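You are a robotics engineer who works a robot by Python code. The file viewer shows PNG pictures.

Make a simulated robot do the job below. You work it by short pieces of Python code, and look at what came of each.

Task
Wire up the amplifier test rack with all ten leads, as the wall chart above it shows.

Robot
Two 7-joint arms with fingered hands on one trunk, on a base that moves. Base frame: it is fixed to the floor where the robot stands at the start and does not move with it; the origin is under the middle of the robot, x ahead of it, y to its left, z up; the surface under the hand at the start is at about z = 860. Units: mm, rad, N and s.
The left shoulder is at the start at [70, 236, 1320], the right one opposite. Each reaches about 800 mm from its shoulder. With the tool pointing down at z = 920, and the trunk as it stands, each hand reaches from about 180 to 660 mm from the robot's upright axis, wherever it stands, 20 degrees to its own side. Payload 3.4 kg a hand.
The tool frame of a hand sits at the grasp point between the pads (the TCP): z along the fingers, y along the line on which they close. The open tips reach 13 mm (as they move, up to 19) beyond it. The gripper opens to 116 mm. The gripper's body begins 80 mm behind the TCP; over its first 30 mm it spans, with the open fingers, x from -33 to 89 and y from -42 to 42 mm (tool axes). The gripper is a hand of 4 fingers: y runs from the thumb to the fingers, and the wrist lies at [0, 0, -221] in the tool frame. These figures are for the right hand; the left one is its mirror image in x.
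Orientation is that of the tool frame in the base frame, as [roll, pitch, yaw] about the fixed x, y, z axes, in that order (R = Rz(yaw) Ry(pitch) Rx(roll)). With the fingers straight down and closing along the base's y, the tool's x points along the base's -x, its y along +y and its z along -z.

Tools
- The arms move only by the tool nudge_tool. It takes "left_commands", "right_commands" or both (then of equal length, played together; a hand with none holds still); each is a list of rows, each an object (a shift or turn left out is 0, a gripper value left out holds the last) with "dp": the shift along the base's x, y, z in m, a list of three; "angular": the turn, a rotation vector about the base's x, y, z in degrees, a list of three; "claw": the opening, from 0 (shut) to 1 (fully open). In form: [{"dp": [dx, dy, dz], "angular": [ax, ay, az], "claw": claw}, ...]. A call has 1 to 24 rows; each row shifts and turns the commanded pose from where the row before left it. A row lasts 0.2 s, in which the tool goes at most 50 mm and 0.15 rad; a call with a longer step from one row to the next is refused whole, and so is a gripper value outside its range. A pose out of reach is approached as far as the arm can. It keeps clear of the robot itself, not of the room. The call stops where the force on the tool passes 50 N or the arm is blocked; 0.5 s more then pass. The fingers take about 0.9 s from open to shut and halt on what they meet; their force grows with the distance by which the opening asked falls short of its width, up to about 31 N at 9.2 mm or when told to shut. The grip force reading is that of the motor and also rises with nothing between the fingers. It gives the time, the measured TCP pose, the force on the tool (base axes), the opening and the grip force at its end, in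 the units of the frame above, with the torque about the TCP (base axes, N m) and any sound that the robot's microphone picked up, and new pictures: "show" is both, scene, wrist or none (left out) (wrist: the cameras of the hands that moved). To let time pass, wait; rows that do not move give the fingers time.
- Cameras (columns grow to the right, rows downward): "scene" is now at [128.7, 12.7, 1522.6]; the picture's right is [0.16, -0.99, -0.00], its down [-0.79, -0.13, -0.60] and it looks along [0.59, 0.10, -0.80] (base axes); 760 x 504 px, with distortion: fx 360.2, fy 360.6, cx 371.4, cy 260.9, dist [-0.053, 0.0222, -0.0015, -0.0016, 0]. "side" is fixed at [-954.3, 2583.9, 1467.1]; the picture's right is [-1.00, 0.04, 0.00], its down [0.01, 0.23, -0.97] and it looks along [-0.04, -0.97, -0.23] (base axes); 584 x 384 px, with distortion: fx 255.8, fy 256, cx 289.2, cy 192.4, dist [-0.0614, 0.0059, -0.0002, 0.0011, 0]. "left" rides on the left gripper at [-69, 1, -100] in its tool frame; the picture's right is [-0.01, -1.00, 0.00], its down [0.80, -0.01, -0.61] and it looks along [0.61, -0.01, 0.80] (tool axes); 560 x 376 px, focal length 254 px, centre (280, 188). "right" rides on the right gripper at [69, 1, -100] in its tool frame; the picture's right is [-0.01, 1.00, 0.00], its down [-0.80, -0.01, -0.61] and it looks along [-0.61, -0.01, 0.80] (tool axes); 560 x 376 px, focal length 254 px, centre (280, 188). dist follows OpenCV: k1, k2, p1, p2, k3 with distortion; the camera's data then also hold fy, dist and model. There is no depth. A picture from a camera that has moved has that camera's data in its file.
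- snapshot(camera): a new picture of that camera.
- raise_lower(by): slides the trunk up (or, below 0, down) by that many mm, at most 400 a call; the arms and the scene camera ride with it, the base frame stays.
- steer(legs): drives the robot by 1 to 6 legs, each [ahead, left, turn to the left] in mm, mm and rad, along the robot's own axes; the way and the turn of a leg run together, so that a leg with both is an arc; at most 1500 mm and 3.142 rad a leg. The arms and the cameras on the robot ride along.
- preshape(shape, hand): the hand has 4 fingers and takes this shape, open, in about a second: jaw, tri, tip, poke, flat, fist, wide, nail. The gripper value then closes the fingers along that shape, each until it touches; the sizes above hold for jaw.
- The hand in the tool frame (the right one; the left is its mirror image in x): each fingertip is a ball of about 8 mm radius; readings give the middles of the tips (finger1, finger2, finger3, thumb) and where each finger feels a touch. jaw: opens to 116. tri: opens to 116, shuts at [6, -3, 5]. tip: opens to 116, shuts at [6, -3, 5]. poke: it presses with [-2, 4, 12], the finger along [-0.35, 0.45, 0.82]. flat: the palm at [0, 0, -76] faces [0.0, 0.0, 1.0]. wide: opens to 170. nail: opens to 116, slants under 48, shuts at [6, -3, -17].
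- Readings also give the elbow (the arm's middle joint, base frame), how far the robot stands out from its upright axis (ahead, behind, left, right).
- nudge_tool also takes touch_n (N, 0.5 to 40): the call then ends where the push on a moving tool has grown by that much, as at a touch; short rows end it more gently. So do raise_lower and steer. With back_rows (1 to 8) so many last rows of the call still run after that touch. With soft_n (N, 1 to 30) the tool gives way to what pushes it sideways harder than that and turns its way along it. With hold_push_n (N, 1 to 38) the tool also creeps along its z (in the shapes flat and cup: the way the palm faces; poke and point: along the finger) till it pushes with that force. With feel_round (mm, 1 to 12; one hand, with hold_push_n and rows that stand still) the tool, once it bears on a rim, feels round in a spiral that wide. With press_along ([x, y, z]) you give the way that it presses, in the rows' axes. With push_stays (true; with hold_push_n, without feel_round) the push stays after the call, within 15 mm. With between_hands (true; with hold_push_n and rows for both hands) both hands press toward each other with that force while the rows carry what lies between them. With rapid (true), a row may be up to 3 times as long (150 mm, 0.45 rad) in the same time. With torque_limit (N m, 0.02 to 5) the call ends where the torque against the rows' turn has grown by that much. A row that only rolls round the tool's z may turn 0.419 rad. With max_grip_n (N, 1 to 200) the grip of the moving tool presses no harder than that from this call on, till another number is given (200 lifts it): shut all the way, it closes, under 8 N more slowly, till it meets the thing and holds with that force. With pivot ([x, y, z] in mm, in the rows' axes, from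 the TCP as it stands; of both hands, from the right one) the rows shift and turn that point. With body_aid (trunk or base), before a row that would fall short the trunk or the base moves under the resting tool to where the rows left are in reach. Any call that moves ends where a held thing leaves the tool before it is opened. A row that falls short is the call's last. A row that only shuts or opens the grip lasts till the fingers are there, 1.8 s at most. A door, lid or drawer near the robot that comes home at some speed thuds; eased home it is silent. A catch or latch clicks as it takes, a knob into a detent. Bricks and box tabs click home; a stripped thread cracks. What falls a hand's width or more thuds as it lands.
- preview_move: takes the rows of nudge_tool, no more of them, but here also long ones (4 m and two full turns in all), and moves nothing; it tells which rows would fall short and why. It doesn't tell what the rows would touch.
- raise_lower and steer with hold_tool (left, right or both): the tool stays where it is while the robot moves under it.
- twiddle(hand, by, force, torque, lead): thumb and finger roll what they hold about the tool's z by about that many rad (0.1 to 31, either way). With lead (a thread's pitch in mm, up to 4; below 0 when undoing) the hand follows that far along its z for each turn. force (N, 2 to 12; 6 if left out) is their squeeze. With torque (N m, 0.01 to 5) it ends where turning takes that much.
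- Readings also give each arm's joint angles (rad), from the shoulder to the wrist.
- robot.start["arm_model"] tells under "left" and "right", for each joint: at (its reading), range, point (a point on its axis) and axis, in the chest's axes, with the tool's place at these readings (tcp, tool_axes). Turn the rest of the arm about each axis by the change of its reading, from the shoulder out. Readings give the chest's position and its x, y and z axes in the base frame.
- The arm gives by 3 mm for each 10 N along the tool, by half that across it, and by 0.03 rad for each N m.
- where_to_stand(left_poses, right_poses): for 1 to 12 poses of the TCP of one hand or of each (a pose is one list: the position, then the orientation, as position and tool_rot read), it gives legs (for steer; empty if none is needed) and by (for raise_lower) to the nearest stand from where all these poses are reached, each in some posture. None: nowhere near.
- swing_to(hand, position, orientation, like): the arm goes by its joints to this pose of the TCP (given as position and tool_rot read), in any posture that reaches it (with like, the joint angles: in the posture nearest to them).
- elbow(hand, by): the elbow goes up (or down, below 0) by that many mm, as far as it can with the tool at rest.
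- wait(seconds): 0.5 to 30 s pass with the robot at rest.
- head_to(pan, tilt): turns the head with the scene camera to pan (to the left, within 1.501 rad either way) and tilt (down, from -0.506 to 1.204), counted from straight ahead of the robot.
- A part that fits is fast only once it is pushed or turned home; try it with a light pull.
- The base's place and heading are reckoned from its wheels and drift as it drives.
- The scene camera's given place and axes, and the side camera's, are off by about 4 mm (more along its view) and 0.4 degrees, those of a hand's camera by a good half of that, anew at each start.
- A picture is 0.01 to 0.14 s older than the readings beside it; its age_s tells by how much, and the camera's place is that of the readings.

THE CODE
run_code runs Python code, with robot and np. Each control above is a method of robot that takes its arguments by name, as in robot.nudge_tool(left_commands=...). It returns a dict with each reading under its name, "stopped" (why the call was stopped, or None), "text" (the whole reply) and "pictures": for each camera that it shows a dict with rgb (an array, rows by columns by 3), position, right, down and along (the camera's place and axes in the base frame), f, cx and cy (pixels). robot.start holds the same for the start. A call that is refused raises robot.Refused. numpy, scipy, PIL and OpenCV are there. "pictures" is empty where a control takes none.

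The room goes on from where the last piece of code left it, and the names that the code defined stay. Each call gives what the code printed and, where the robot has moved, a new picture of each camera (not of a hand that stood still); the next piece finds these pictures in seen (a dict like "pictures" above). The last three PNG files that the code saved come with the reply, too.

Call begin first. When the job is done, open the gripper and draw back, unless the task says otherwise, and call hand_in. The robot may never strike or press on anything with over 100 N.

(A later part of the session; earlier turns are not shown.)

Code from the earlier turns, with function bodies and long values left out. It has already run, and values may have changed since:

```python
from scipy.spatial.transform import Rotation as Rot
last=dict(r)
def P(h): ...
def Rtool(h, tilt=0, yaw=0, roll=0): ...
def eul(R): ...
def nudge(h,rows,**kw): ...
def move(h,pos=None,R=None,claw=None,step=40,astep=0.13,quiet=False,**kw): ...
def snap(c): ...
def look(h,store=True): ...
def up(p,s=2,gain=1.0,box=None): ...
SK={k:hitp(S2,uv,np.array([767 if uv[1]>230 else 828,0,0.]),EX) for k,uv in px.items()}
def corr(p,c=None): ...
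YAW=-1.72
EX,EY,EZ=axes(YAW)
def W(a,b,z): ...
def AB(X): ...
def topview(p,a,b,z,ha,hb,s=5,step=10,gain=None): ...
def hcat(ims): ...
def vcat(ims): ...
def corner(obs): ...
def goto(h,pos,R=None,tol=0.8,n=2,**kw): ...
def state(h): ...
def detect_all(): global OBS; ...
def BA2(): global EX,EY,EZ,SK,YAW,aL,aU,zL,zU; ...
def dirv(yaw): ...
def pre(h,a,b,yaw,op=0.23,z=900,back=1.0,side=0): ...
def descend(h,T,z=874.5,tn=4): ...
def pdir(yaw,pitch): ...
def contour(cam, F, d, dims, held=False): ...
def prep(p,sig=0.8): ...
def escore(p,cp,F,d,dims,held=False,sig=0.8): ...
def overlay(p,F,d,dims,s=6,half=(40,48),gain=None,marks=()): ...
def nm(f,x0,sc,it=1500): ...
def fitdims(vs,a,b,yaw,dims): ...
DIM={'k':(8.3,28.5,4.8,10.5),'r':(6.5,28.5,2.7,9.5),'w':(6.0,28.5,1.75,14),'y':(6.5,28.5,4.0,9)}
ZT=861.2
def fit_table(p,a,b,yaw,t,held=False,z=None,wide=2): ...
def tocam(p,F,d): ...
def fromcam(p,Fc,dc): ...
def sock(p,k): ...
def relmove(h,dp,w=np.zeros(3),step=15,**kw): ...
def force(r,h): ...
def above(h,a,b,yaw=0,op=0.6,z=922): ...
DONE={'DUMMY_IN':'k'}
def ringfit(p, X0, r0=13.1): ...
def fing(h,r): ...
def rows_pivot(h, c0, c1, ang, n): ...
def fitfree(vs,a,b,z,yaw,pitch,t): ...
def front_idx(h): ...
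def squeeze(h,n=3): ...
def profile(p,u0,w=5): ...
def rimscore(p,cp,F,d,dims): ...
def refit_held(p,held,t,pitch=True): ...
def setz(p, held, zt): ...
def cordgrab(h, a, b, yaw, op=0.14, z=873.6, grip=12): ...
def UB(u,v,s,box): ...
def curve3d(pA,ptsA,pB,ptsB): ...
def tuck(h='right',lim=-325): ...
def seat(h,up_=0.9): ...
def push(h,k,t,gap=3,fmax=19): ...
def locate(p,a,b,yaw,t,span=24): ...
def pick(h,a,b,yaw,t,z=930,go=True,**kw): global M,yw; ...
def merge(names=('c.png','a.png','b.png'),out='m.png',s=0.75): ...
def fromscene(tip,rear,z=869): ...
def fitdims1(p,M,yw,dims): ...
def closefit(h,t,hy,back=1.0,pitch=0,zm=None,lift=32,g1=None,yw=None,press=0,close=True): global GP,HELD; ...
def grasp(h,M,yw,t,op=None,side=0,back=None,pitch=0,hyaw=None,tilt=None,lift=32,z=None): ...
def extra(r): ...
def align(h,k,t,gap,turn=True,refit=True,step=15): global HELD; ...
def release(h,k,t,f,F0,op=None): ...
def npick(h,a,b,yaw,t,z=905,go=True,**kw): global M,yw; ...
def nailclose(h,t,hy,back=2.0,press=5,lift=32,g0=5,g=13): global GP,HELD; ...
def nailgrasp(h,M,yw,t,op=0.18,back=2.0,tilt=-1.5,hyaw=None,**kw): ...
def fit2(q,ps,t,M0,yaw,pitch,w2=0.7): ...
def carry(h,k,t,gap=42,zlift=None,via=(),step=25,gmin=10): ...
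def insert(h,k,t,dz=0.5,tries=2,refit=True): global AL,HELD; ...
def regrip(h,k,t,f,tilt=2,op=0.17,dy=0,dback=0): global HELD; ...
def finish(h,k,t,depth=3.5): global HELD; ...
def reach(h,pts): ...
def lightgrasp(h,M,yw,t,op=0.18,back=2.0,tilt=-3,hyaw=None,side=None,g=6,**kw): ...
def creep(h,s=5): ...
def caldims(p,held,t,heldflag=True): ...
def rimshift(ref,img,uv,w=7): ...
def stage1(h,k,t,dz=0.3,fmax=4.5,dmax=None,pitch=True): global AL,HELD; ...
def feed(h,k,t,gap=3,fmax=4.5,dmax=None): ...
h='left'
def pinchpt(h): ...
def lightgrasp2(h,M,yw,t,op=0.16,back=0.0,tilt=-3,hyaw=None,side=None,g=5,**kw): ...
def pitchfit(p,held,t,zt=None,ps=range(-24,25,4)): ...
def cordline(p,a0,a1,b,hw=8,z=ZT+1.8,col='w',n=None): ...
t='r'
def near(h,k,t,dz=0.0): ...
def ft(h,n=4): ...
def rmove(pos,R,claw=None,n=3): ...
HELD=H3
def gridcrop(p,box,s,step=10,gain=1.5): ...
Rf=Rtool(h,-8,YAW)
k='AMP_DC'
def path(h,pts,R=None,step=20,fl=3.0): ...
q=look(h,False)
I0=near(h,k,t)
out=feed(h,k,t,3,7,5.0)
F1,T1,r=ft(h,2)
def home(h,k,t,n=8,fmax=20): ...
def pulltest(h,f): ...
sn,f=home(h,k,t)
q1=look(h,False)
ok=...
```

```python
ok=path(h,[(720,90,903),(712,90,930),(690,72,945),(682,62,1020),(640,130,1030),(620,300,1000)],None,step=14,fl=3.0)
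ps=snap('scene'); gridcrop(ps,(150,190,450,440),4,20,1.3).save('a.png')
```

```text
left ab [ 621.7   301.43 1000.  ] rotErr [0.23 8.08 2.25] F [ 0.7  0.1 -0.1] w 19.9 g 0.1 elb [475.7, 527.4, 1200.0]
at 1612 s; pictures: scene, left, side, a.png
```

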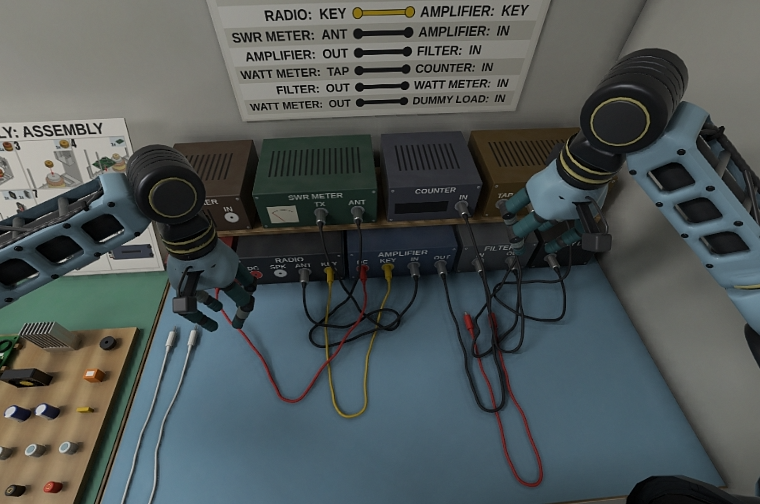

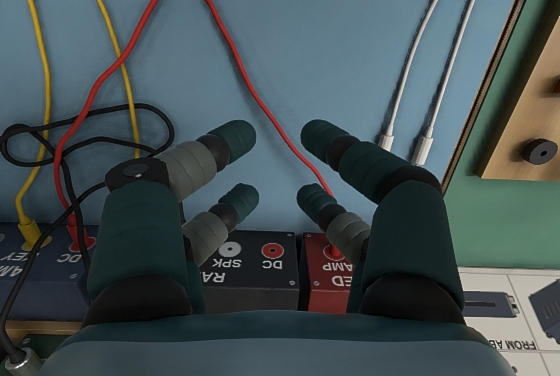

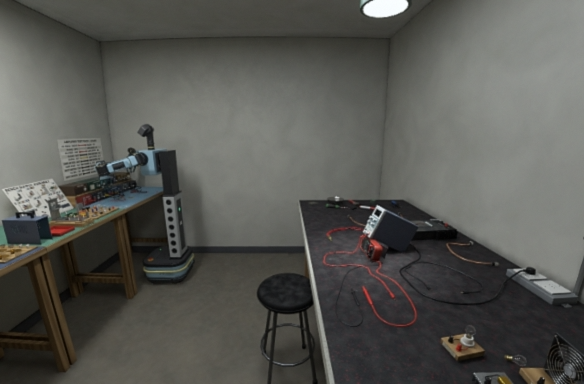

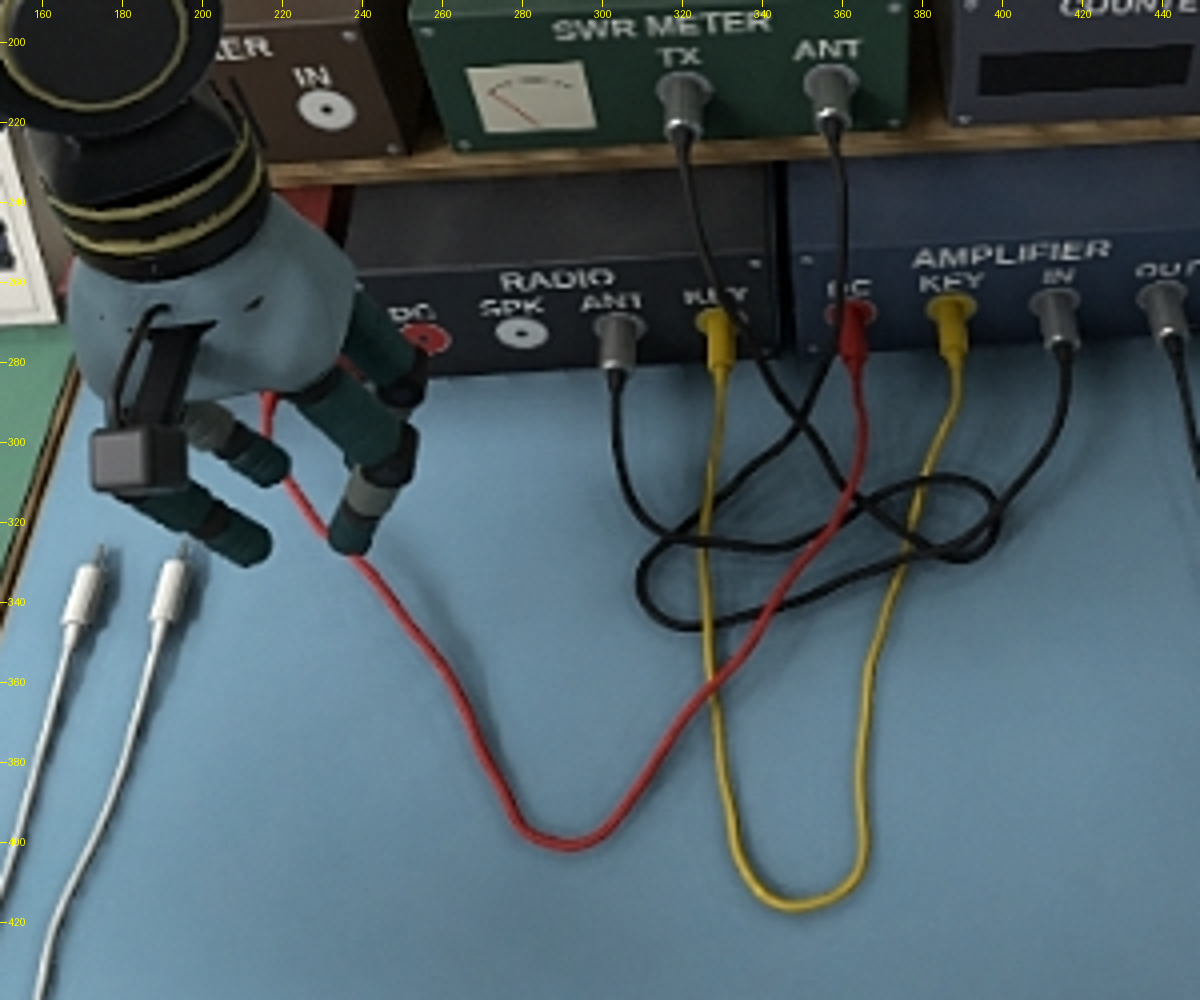

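```python
t='w'
move(h,W(600,320,960),Rtool(h,0,YAW),claw=0.5,quiet=True); pA=look(h,False)
goto(h,W(640,420,925),Rtool(h,0,YAW),claw=0.6); p=look(h,False); state(h)
hcat([topview(pA,600,320,863.2,80,70,5),topview(p,640,430,867,60,50,6)]).save('a.png')
```

```text
left ab [640.35 418.83 924.6 ] rotErr [ 0.21 -0.01 -0.15] F [ 0.4 -2.1  0. ] w 69.1 g 0.1 elb [407.7, 576.5, 1200.0]
at 1617 s; pictures: scene, left, side, a.png
```

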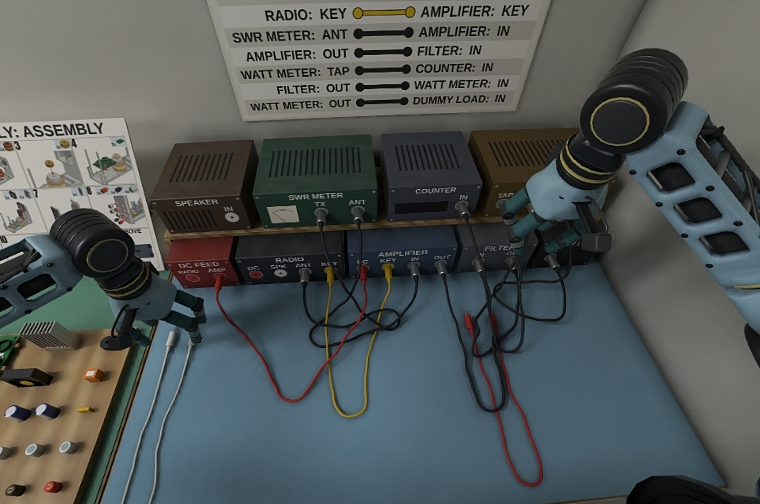

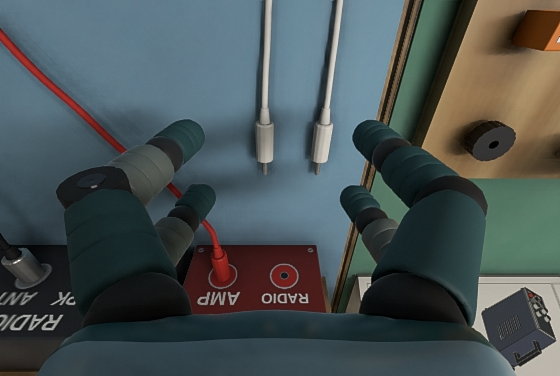

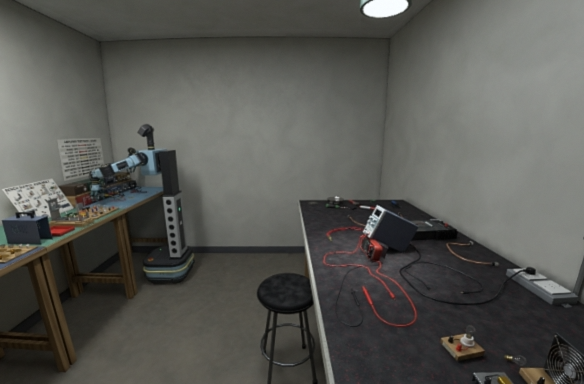

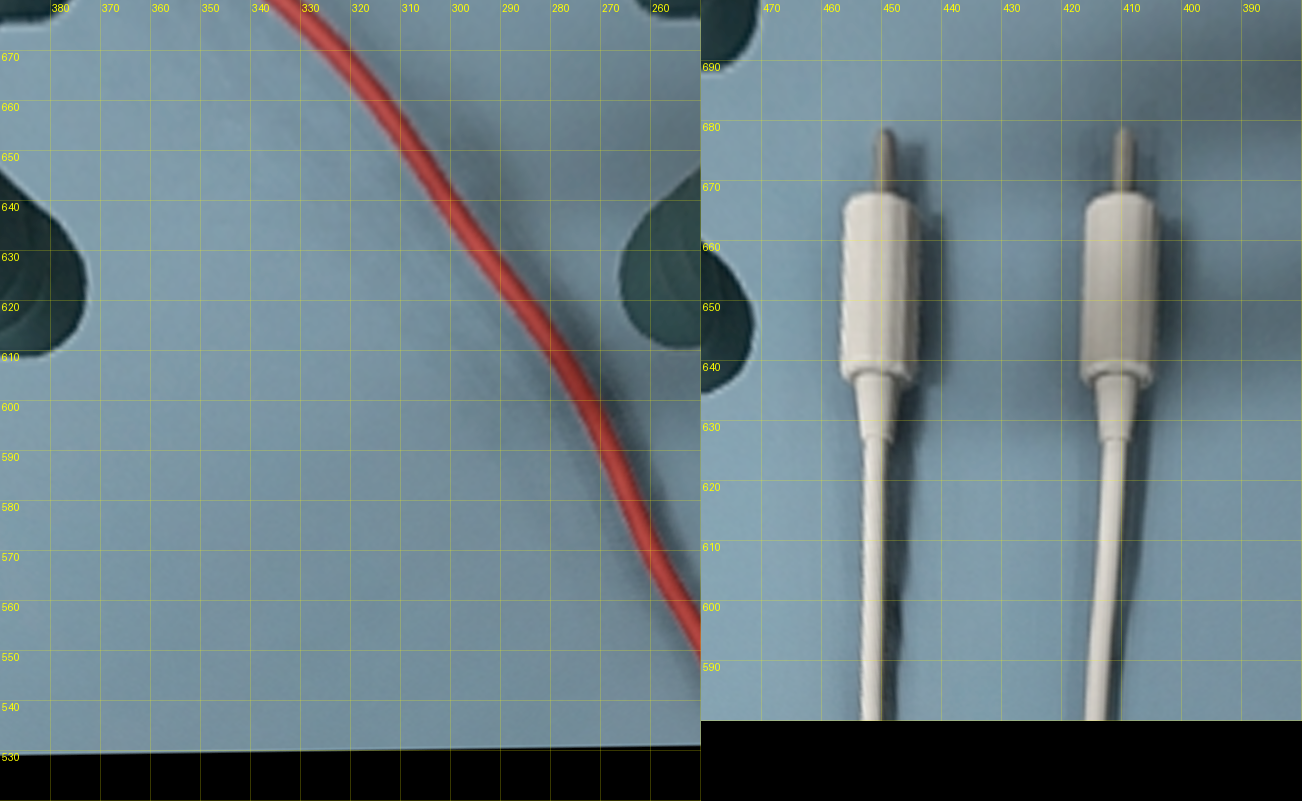

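```python
M,yw,I=locate(p,651,410.5,-2,'w')
dd=pdir(yw,0); dm,Hh=caldims(p,tocam(p,W(*M)+14.2*dd,dd),'w',False)
M2,yw2,I2=locate(p,652,450.5,-2,'w'); dd2=pdir(yw2,0); dm2,_=caldims(p,tocam(p,W(*M2)+14.2*dd2,dd2),'w',False)
DIM['w']=tuple((np.array(dm)+np.array(dm2))/2); print(DIM['w'])
M,yw,I=locate(p,651,410.5,-2,'w'); overlay(p,W(*M)+14.2*pdir(yw,0),pdir(yw,0),DIM['w'],8,half=(25,40)).save('c.png')
cl=np.vstack([cordline(pA,a,a,b,col='r',z=ZT+2.2) for a,b in((570,260),(580,264),(590,268),(600,272),(610,279))]); print(np.round(cl,1).T)
```

```text
plug mid [650.39 410.44 867.2 ] yaw -1.5 score 1.04
dims [ 5.96 28.    1.75 13.04] [ 0.21  0.01 -0.04]
plug mid [650.49 450.16 867.2 ] yaw -1.7 score 1.04
dims [ 6.18 27.63  1.75 13.43] [-0.05 -0.13 -0.32]
(np.float64(6.069069471414839), np.float64(27.81752888493884), np.float64(1.75), np.float64(13.232668388811573))
plug mid [650.48 410.39 867.27] yaw -1.3 score 1.05
[[570.  580.  590.  600.  610. ]
 [260.  264.2 268.4 273.2 279.1]
 [107.5 105.6 101.4  85.4  84.8]]
at 1617 s; pictures: c.png
```

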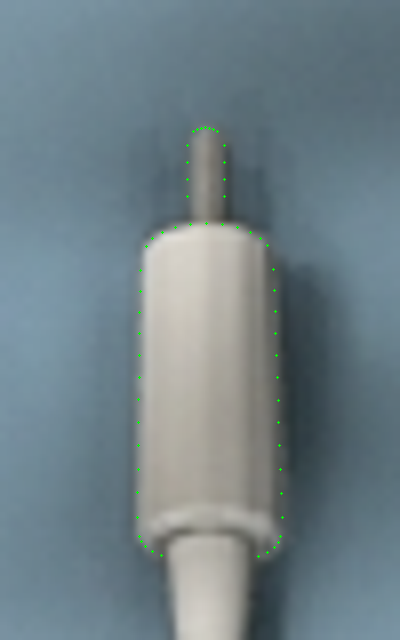

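```python
goto(h,W(M[0],M[1],900)-20*dirv(yw),Rtool(h,-3,YAW+yw),claw=0.16)
ok=lightgrasp2(h,M,yw,t,back=0.5,lift=24); print(ok)
def over(h,t,a,b,yaw,s=24,z=884):
    R=Rtool(h,-2,YAW+yaw)
    p=look(h,False);F,d=fromcam(p,*HELD);mt=(F-s*d-p['tcp'])@p['Rt'];print(mt)
    move(h,W(a,b,z)-R@mt,R,step=25,quiet=True)
    q=look(h,False);F,d=fromcam(q,*HELD);print(AB(F-s*d),AB(d)); squeeze(h,1)
    hcat([overlay(q,F,d,DIM[t],4),topview(q,a+5,b,863.3,70,40,4)]).save('b.png'); return q
if ok: q=over(h,t,582,265,-1)
```

```text
left ab [630.71 409.94 879.  ] rotErr [-0.13  3.1  -1.69] F [ 0.1  0.2 -1. ] w 17.4 g 0.1 elb [419.0, 568.0, 1184.2] 
  pressed z 874.9 [None, [22.8, 18.4, 13.6], [22.8, -19.3, 14.0], None]
  mid in tool [19.32 -3.78  6.65] yaw in hand 5.8 score 0.93 grip 5.0
  front gap 23.6 mid -3.0 z 5.2 | rear gap 11.5 | contacts [17.92  3.12  6.28 18.98 -9.2   6.75] 4
  shift on lifting 0 0 grip 4.8
True
[ 9.91 -2.91  7.1 ]
[580.54 264.57 882.47] [1.   0.09 0.01]
  front gap 12.6 mid -1.2 z 3.1 | rear gap 10.8 | contacts None 0
at 1633 s; pictures: scene, left, side, a.png, b.png
```

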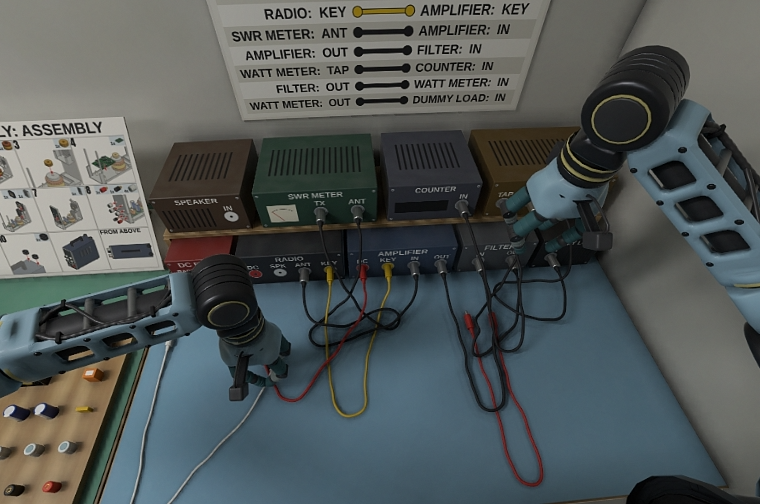

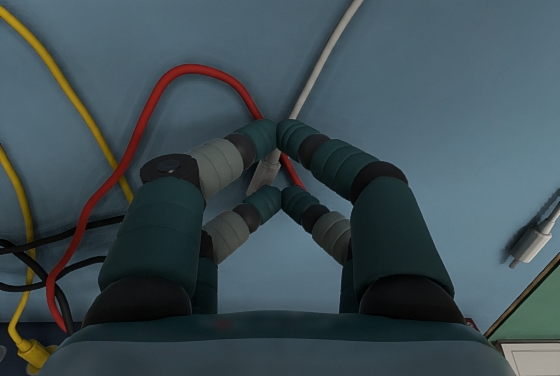

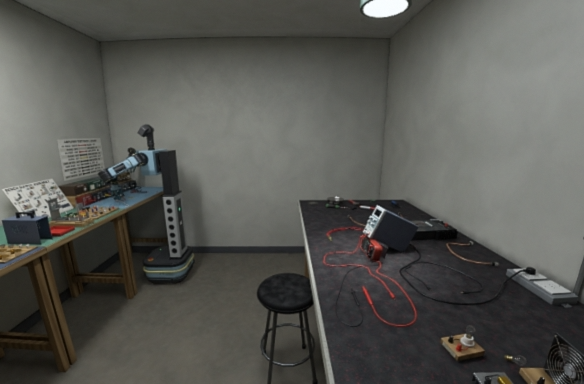

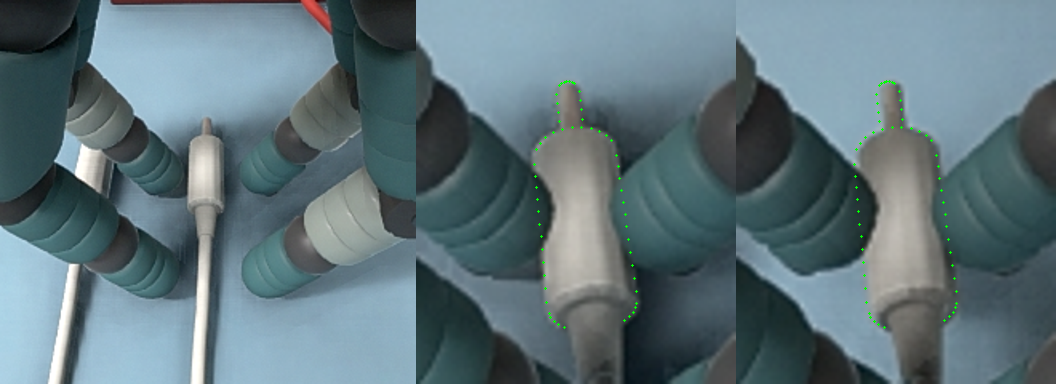

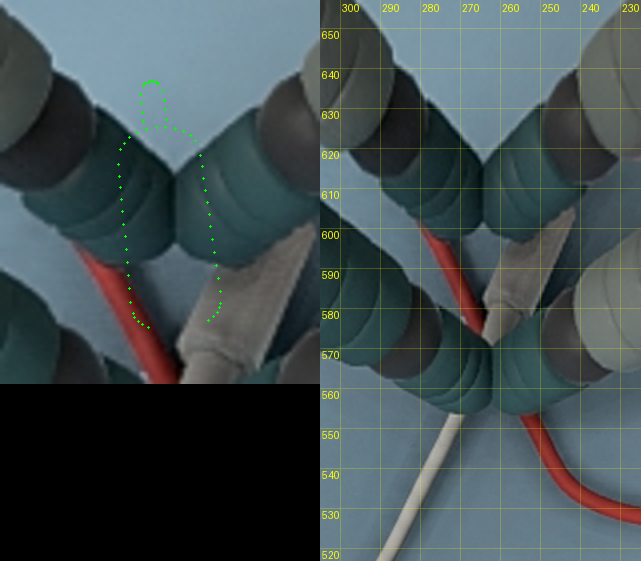

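```python
nudge(h,[{'claw':0.3},{}],max_grip_n=200)
goto(h,W(575,262,915),Rtool(h,0,YAW-26),claw=0.45,n=1); p=look(h,False)
M,yw,I=locate(p,592,254,-27,t)
hcat([I,topview(p,580,260,866,50,50,7)]).save('a.png')
```

```text
plug mid [589.69 251.   867.27] yaw -23.6 score 1.01
at 1637 s; pictures: scene, left, side, a.png
```

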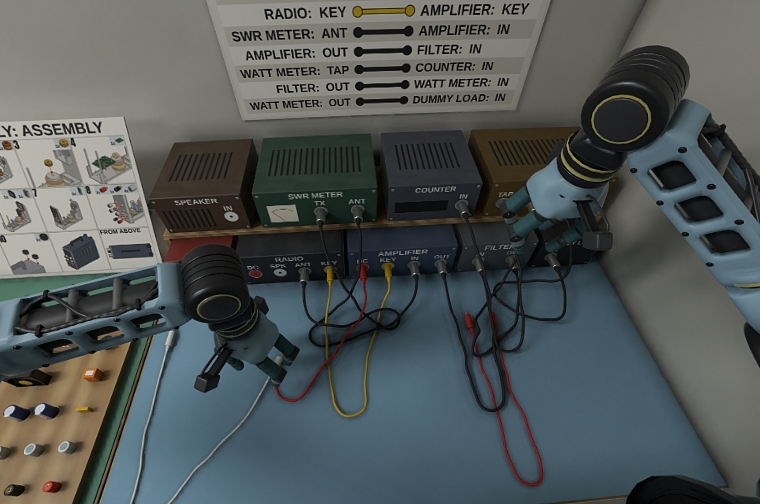

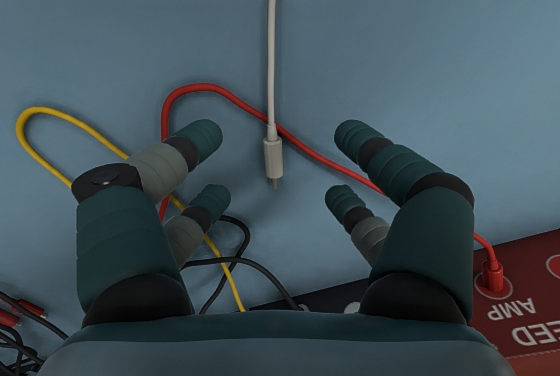

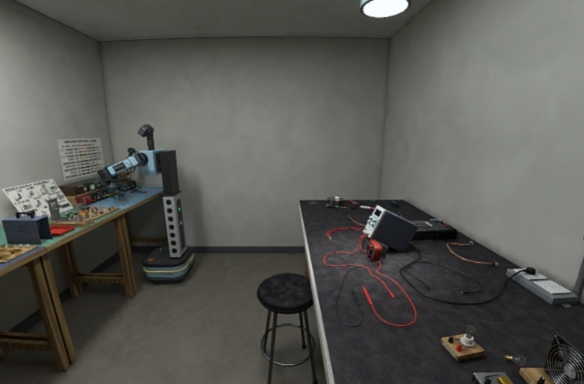

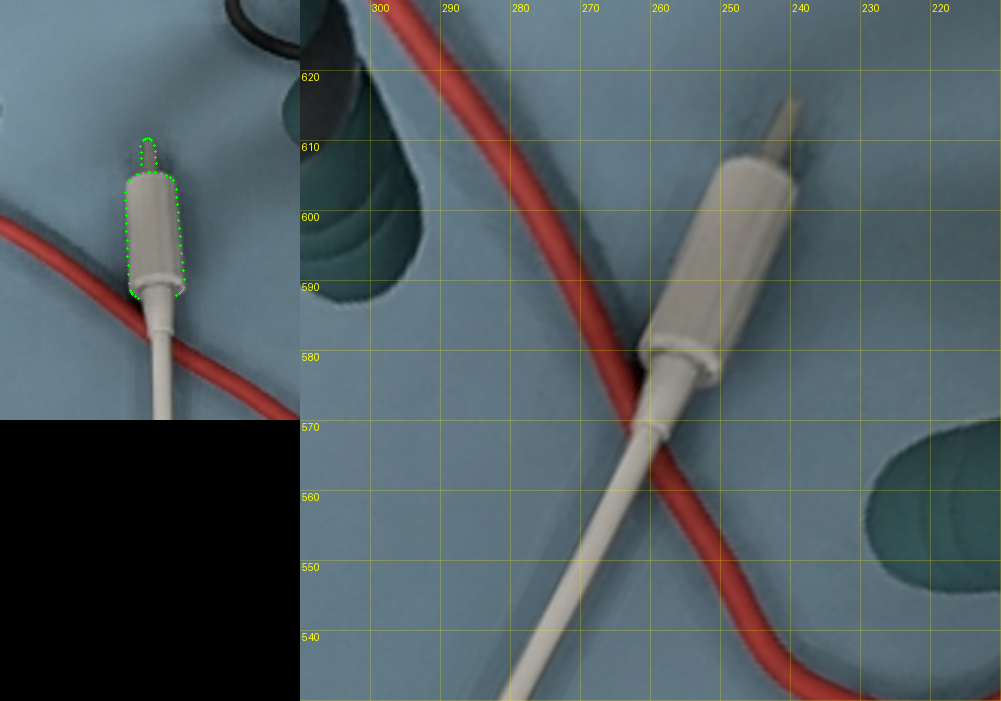

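```python
print(np.round(np.vstack([cordline(p,a,a,b,col='r',z=ZT+2.2,hw=6) for a,b in((550,250),(580,266),(590,270),(600,275),(610,281))]),1).T)
goto(h,W(M[0],M[1],897)-15*dirv(yw),Rtool(h,-3,YAW+yw),claw=0.15)
ok=lightgrasp2(h,M,yw,t,op=0.15,back=-3.5,side=-1.5,lift=9,g=4); print(ok)
if ok: q=over(h,t,585,267.5,-4,z=876.5)
```

```text
[[550.  580.  590.  600.  610. ]
 [249.2 265.7 270.1 275.2 281.3]
 [ 71.   64.5  68.8  67.5  63.3]]
left ab [574.87 257.43 878.3 ] rotErr [  0.86   2.94 -23.69] F [-0.1  0.1  0.1] w 18.2 g 0.0 elb [475.8, 509.6, 1152.9] 
  pressed z 876.8 None
  mid in tool [13.67  2.1   7.91] yaw in hand 2.3 score 0.69 grip 4.2
  front gap 22.7 mid 0.2 z 4.8 | rear gap 11.7 | contacts [17.82  5.9   6.93 18.9  -4.88  6.75] 4
  shift on lifting 2 -1 grip 3.9
True
[3.67 3.57 7.37]
[585.09 269.24 875.4 ] [ 1.   -0.03  0.02]
  front gap 22.7 mid 0.2 z 4.8 | rear gap 11.7 | contacts [18.   5.4  7.2 19.1 -5.8  6.9] 1
at 1655 s; pictures: scene, left, side, a.png, b.png
```

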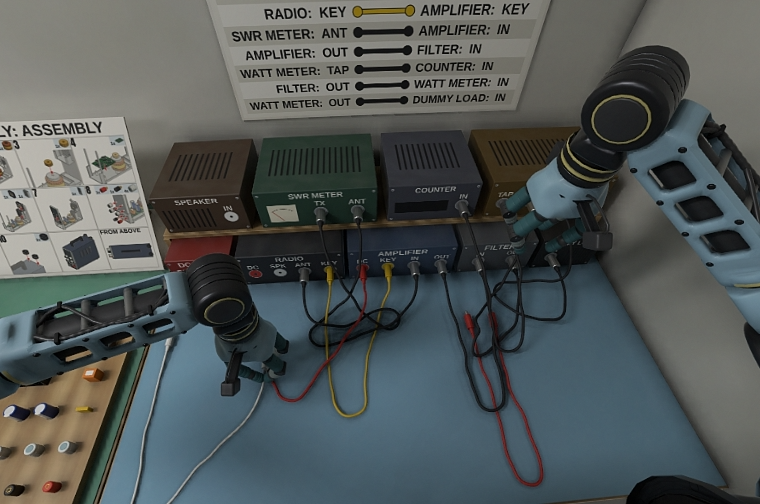

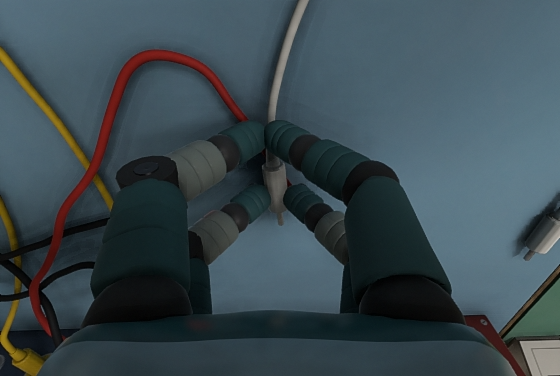

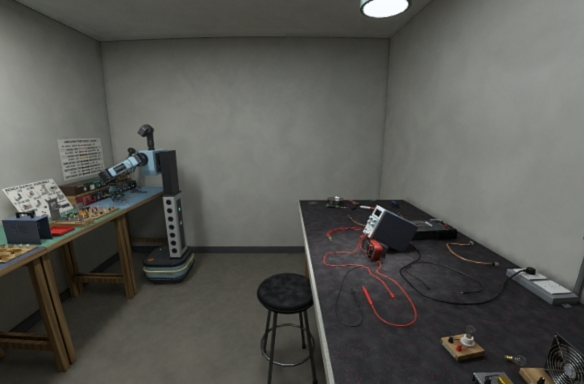

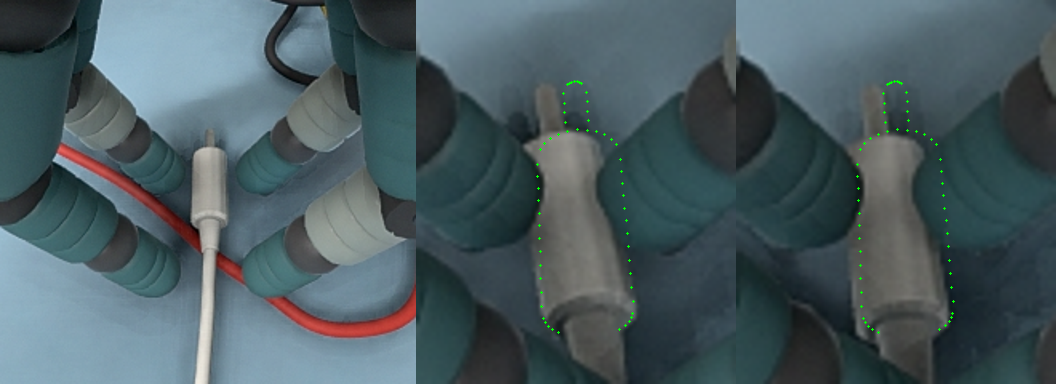

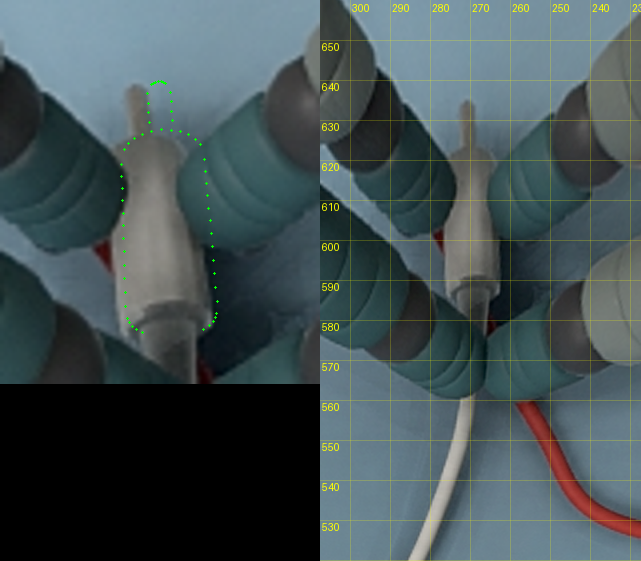

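```python
relmove(h,-1.8*EY)
T=P(h).copy(); r=descend(h,T,879.5,1.5); g0=look(h,False)
nudge(h,[{'claw':0.125},{}]); g1=look(h,False)
T=P(h).copy()-9*dirv(-4); T[2]=P(h)[2]-1.5; move(h,T,None,step=3,quiet=True); r=descend(h,T,875.2,1.5); g2=look(h,False)
hcat([up(g,4,1.4,(230,120,330,260)) for g in (g0,g1,g2)]).save('a.png')
```

```text
left ab [581.74 268.74 880.  ] rotErr [ 0.04  1.95 -4.33] F [-0.2 -0.2  0.3] w 0.1 g 3.6 elb [463.3, 524.7, 1149.9] 
left ab [572.86 267.98 876.  ] rotErr [ 0.04  1.95 -4.33] F [0.5 0.2 0.2] w 14.4 g 0.1 elb [455.0, 524.0, 1148.9] stopped in row 1 (left hand): the force on the tool changed by as much as was asked; the commanded pose now lies on the row's line, as far along as the tool got
at 1663 s; pictures: scene, left, side, a.png
```

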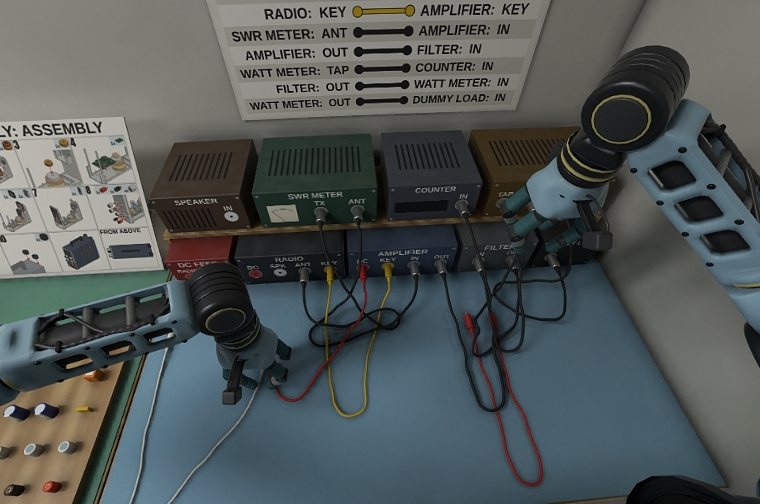

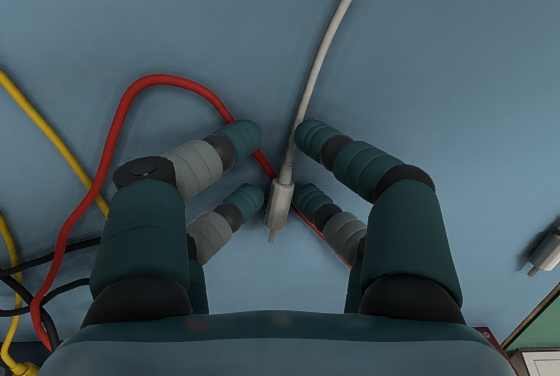

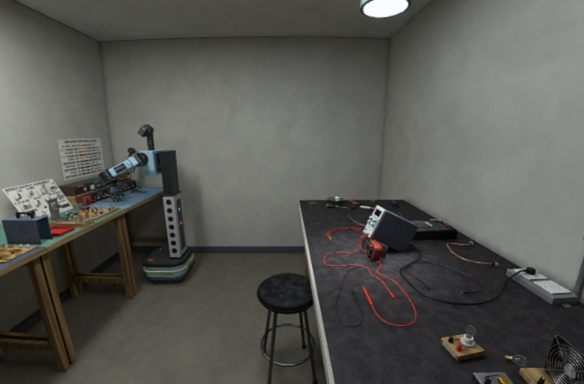

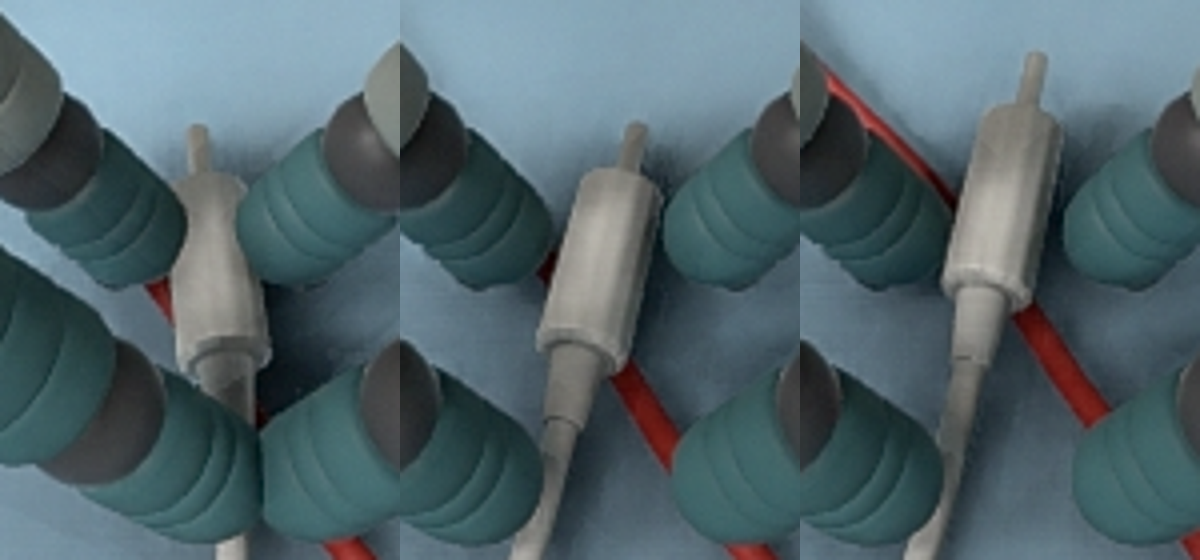

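```python
def turnpinch(h,deg,dp=np.zeros(3)):
    pp=pinchpt(h); w=EZ*np.radians(deg); pp2=P(h)+Rot.from_rotvec(w).apply(pp-P(h)); relmove(h,pp-pp2+dp,w,step=2)
def freefit(p,held,t,zts=(0.5,2,3.5,5),ps=range(-9,19,3)):
    cp=corr(p);dims=DIM[t];zt_=p['Rt'][:,2];best=None
    F,d=fromcam(p,*held);s=np.cross(d,zt_);s/=np.linalg.norm(s);dh=np.cross(zt_,s);dh*=np.sign(dh@d);tab=[]
    for zt in zts:
        F,d=fromcam(p,*setz(p,held,zt));M=F-14.2*d;row=[]
        for pt in ps:
            def mk(x):
                d2=Rot.from_rotvec(-zt_*np.radians(x[2])).apply(dh*np.cos(np.radians(pt))-zt_*np.sin(np.radians(pt))); return M+x[0]*dh+x[1]*s+14.2*d2,d2
            r=min((nm(lambda x:-escore(p,cp,*mk(x),dims,True),[x0,0,0],[.7,.5,1.5],90) for x0 in(-2,0.5)),key=lambda r:r.fun)
            row.append(-r.fun); tab.append((-r.fun,zt,pt,mk(r.x)))
        print('  zt',zt,np.round(row,3))
    tab.sort(key=lambda o:-o[0]); b=tab[0]; F,d=b[3]; Ft=(F-p['tcp'])@p['Rt'];dt=d@p['Rt'];sx=19 if p['hand']=='left' else -19;s_=(sx-Ft[0])/dt[0]
    print('  best zt',b[1],'pitch',b[2],'pinch from front',round(-s_,1),'axis at pinch',np.round(Ft+s_*dt,1))
    return tocam(p,F,d),tab
turnpinch(h,-7,0.5*EZ+1.0*dirv(-12)+0.7*EY)
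r=nudge(h,[{'dp':[0,0,-0.0007]}]*5,touch_n=1.5); g3=look(h,False); state(h)
ok=closefit(h,t,-11,back=5,pitch=0,zm=ZT+9,lift=24,g1=g3,yw=-13); print(ok); state(h)
p=look(h,False); H2,tab=freefit(p,HELD,t)
hcat([overlay(p,*fromcam(p,*H2),DIM[t],8,half=(28,50),gain=1.4),up(p,8,1.4,(252,115,308,215))]).save('b.png')
```

```text
left ab [574.75 271.74 874.7 ] rotErr [  0.21   1.94 -10.92] F [-0.7  0.6  1.9] w 14.5 g 0.0 elb [456.3, 525.4, 1150.9] 
  mid in tool [25.68 -1.21  3.53] yaw in hand -0.7 score 0.86 grip 30.9
  front gap 20.6 mid 0.5 z 4.0 | rear gap 11.1 | contacts [19.05  6.    4.17 19.   -5.2   3.8 ] 4
  z by touch 6.0 grip 30.6
  shift on lifting (0, 0)
  refit [-0.26  0.14  0.09  0.01] 0.981 0.994 pitch -0.0
True
left ab [573.85 271.81 899.6 ] rotErr [  0.15   1.89 -10.97] F [-0.1 -0.1 -0.3] w 0.0 g 30.6 elb [456.9, 528.0, 1158.0] 
  zt 0.5 [0.87 0.9  0.93 0.97 1.02 1.06 1.04 0.97 0.92 0.85]
  zt 2 [0.86 0.9  0.93 0.95 1.   1.04 1.05 1.   0.94 0.89]
  zt 3.5 [0.85 0.89 0.92 0.95 0.98 1.02 1.04 1.02 0.96 0.92]
  zt 5 [0.84 0.87 0.92 0.94 0.98 1.   1.02 1.02 0.97 0.93]
  best zt 0.5 pitch 6 pinch from front 17.5 axis at pinch [19.   0.   0.8]
at 1672 s; pictures: scene, left, side, a.png, b.png
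```

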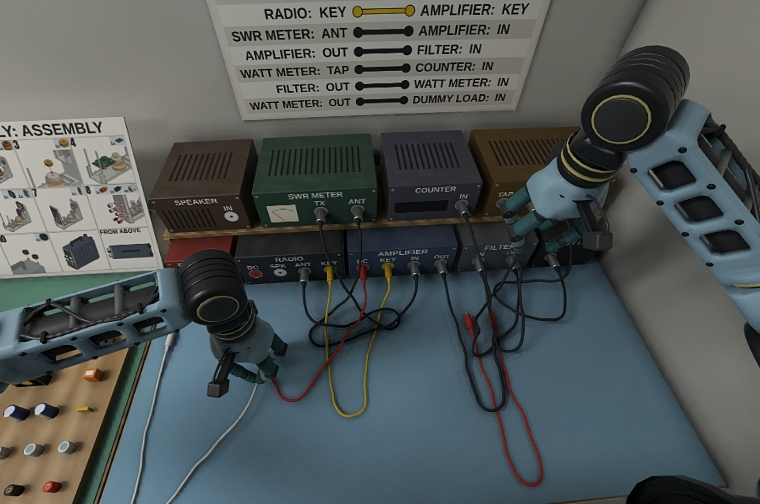

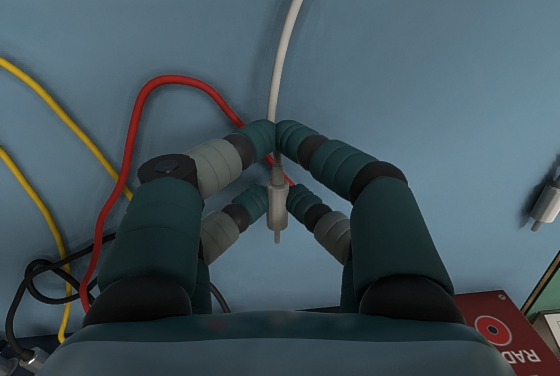

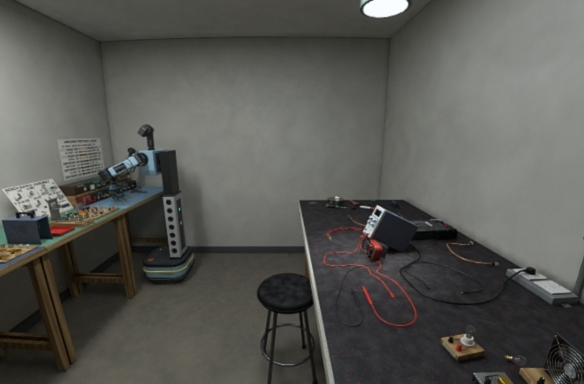

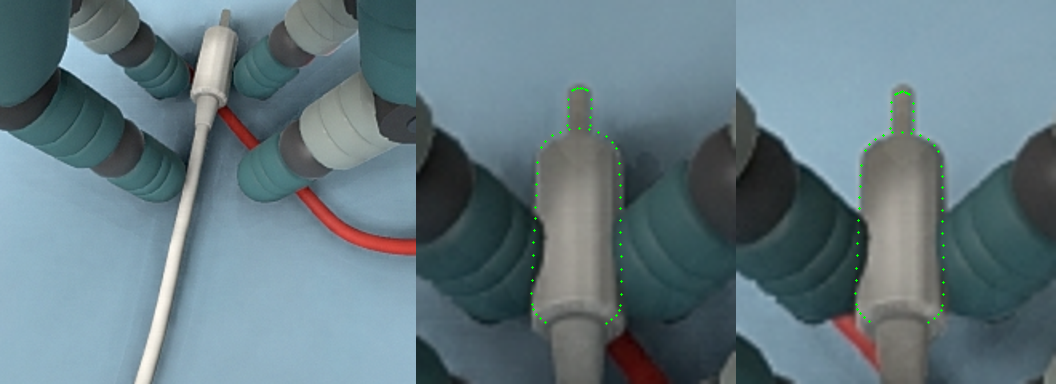

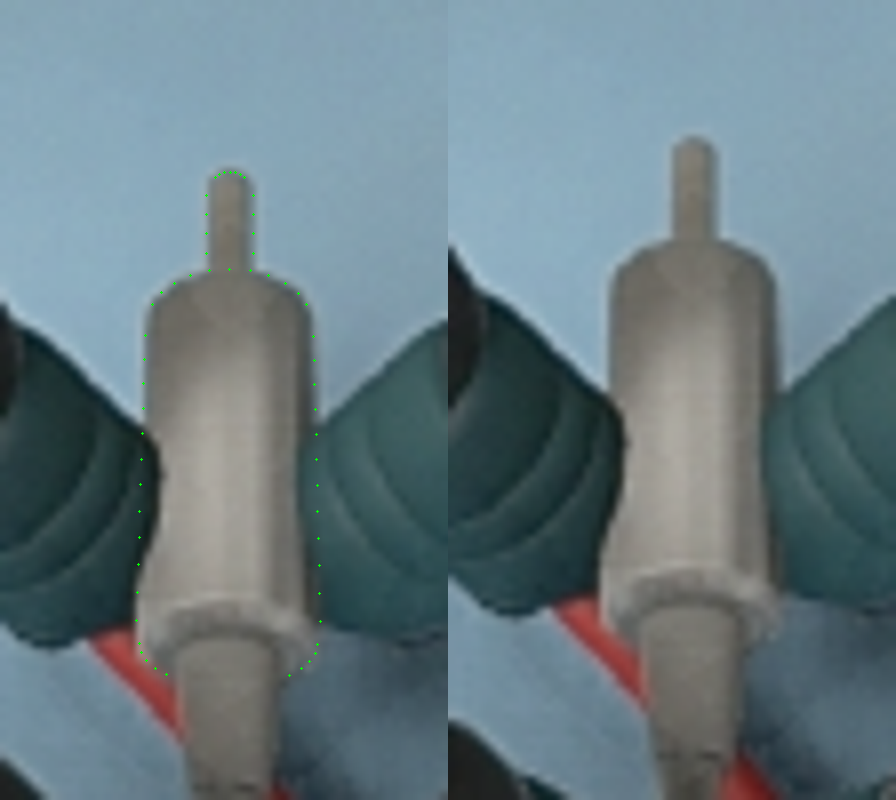

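```python
HELD,pt=pitchfit(p,H2,t,zt=1.8,ps=[7.5]); k='RADIO_SPK'
ok=carry(h,k,t,zlift=915); print(ok)
a1=align(h,k,t,22,refit=False); a2=align(h,k,t,14,refit=False)
q=look(h,False); F,d=fromcam(q,*HELD); rf=ringfit(q,SK[k]); S=rf[0]; print(AB(S),rf[1:],AB(F+DIM[t][3]*d-S))
overlay(q,F,d,DIM[t],8,half=(40,65),marks=[S],gain=1.5).save('a.png'); state(h)
```

```text
pitch scores 7:1.057
left ab [673.75 252.94 900.9 ] rotErr [0.21 7.5  0.48] F [-0.1  0.1  0.4] w 0.0 g 31.0 elb [507.1, 459.5, 1154.3] 
  shift on the way 1 0
True
  align [-40.9   0.2  -3.2] [-0.6  1.7]  [-0.2  0.1]
  align [-23.5  -0.9   2.3] [-0.3  0.4]  [ 0.2 -0. ]
[766.8  252.55 896.82] (np.float64(12.823579631256154), np.float64(0.1838453450758941)) [-15.41  -0.04  -0.26]
left ab [702.66 252.79 899.8 ] rotErr [0.27 7.44 0.59] F [-0.5  0.7  1. ] w 0.0 g 30.9 elb [518.1, 442.6, 1153.4]
at 1680 s; pictures: scene, left, side, a.png
```

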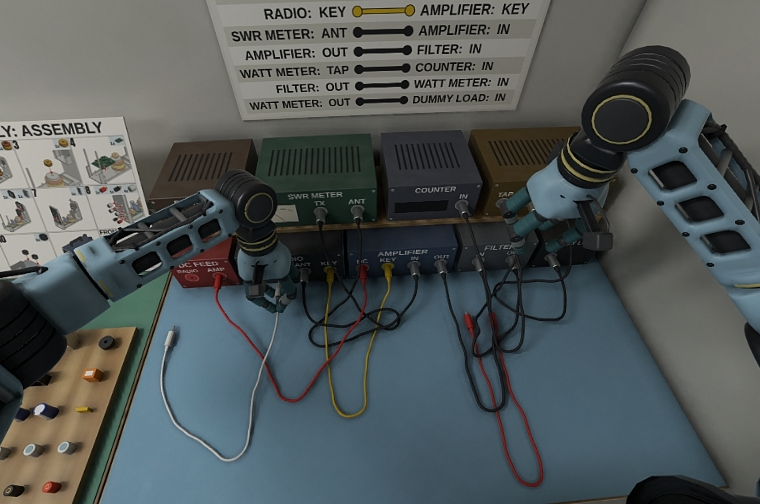

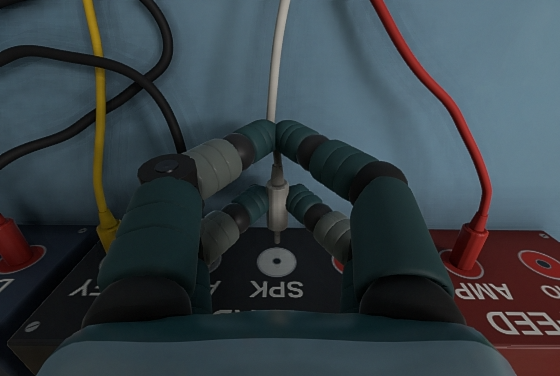

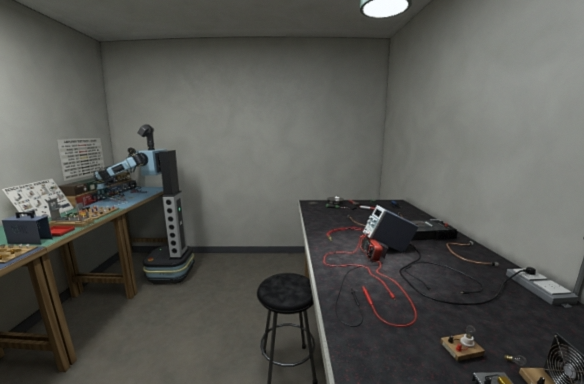

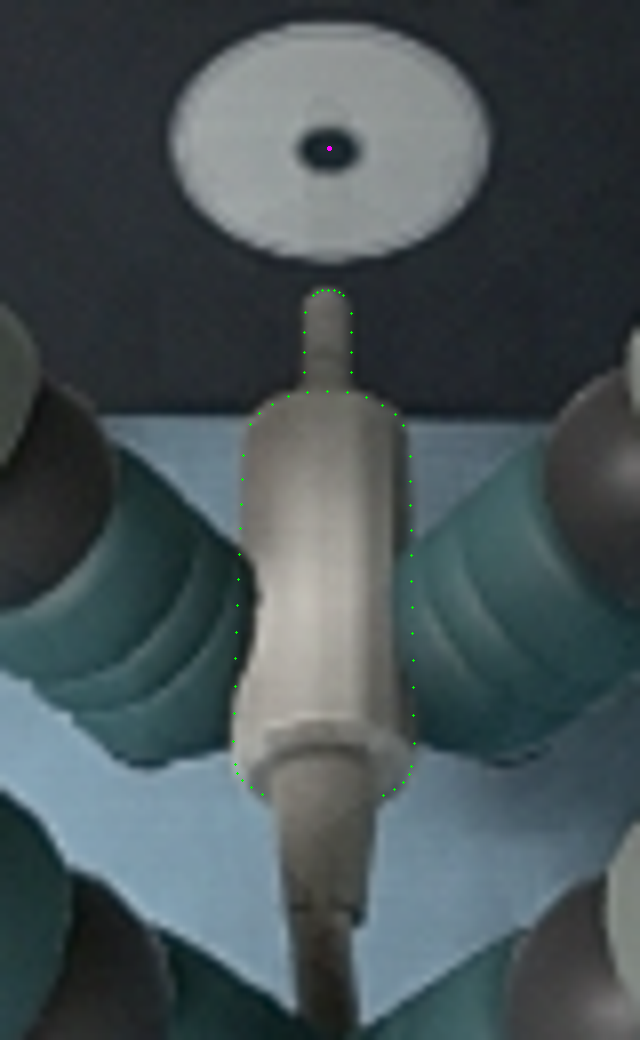

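```python
I0=near(h,k,t,dz=0.2)
out=feed(h,k,t,3,5,9.0); F1,T1,r=ft(h,2); print(F1,T1)
q1=look(h,False)
hcat([I0,out[-1],up(q1,10,1.6,(257,110,307,175))]).save('b.png'); state(h)
```

```text
align [-15.5   0.   -0.2] [-1.4 -0.1]  [0. 0.]
  near [-1.77 -0.32 -0.6 ]
  feed force -1.6:-0.4(-0,-0) -0.5:-0.2(-0,-0) 0.4:0.3(-0,-0) -0.5:5.0(-0,0)[0,-1]
  tip-socket [0.04 2.2  1.57]
[-6.48 -0.15 -0.07] [-0.03  0.01 -0.01]
left ab [718.8  255.27 903.5 ] rotErr [0.28 7.56 0.48] F [-6.4  0.5 -0.3] w 0.0 g 30.9 elb [527.6, 432.6, 1157.3]
at 1689 s; pictures: scene, left, side, b.png
```

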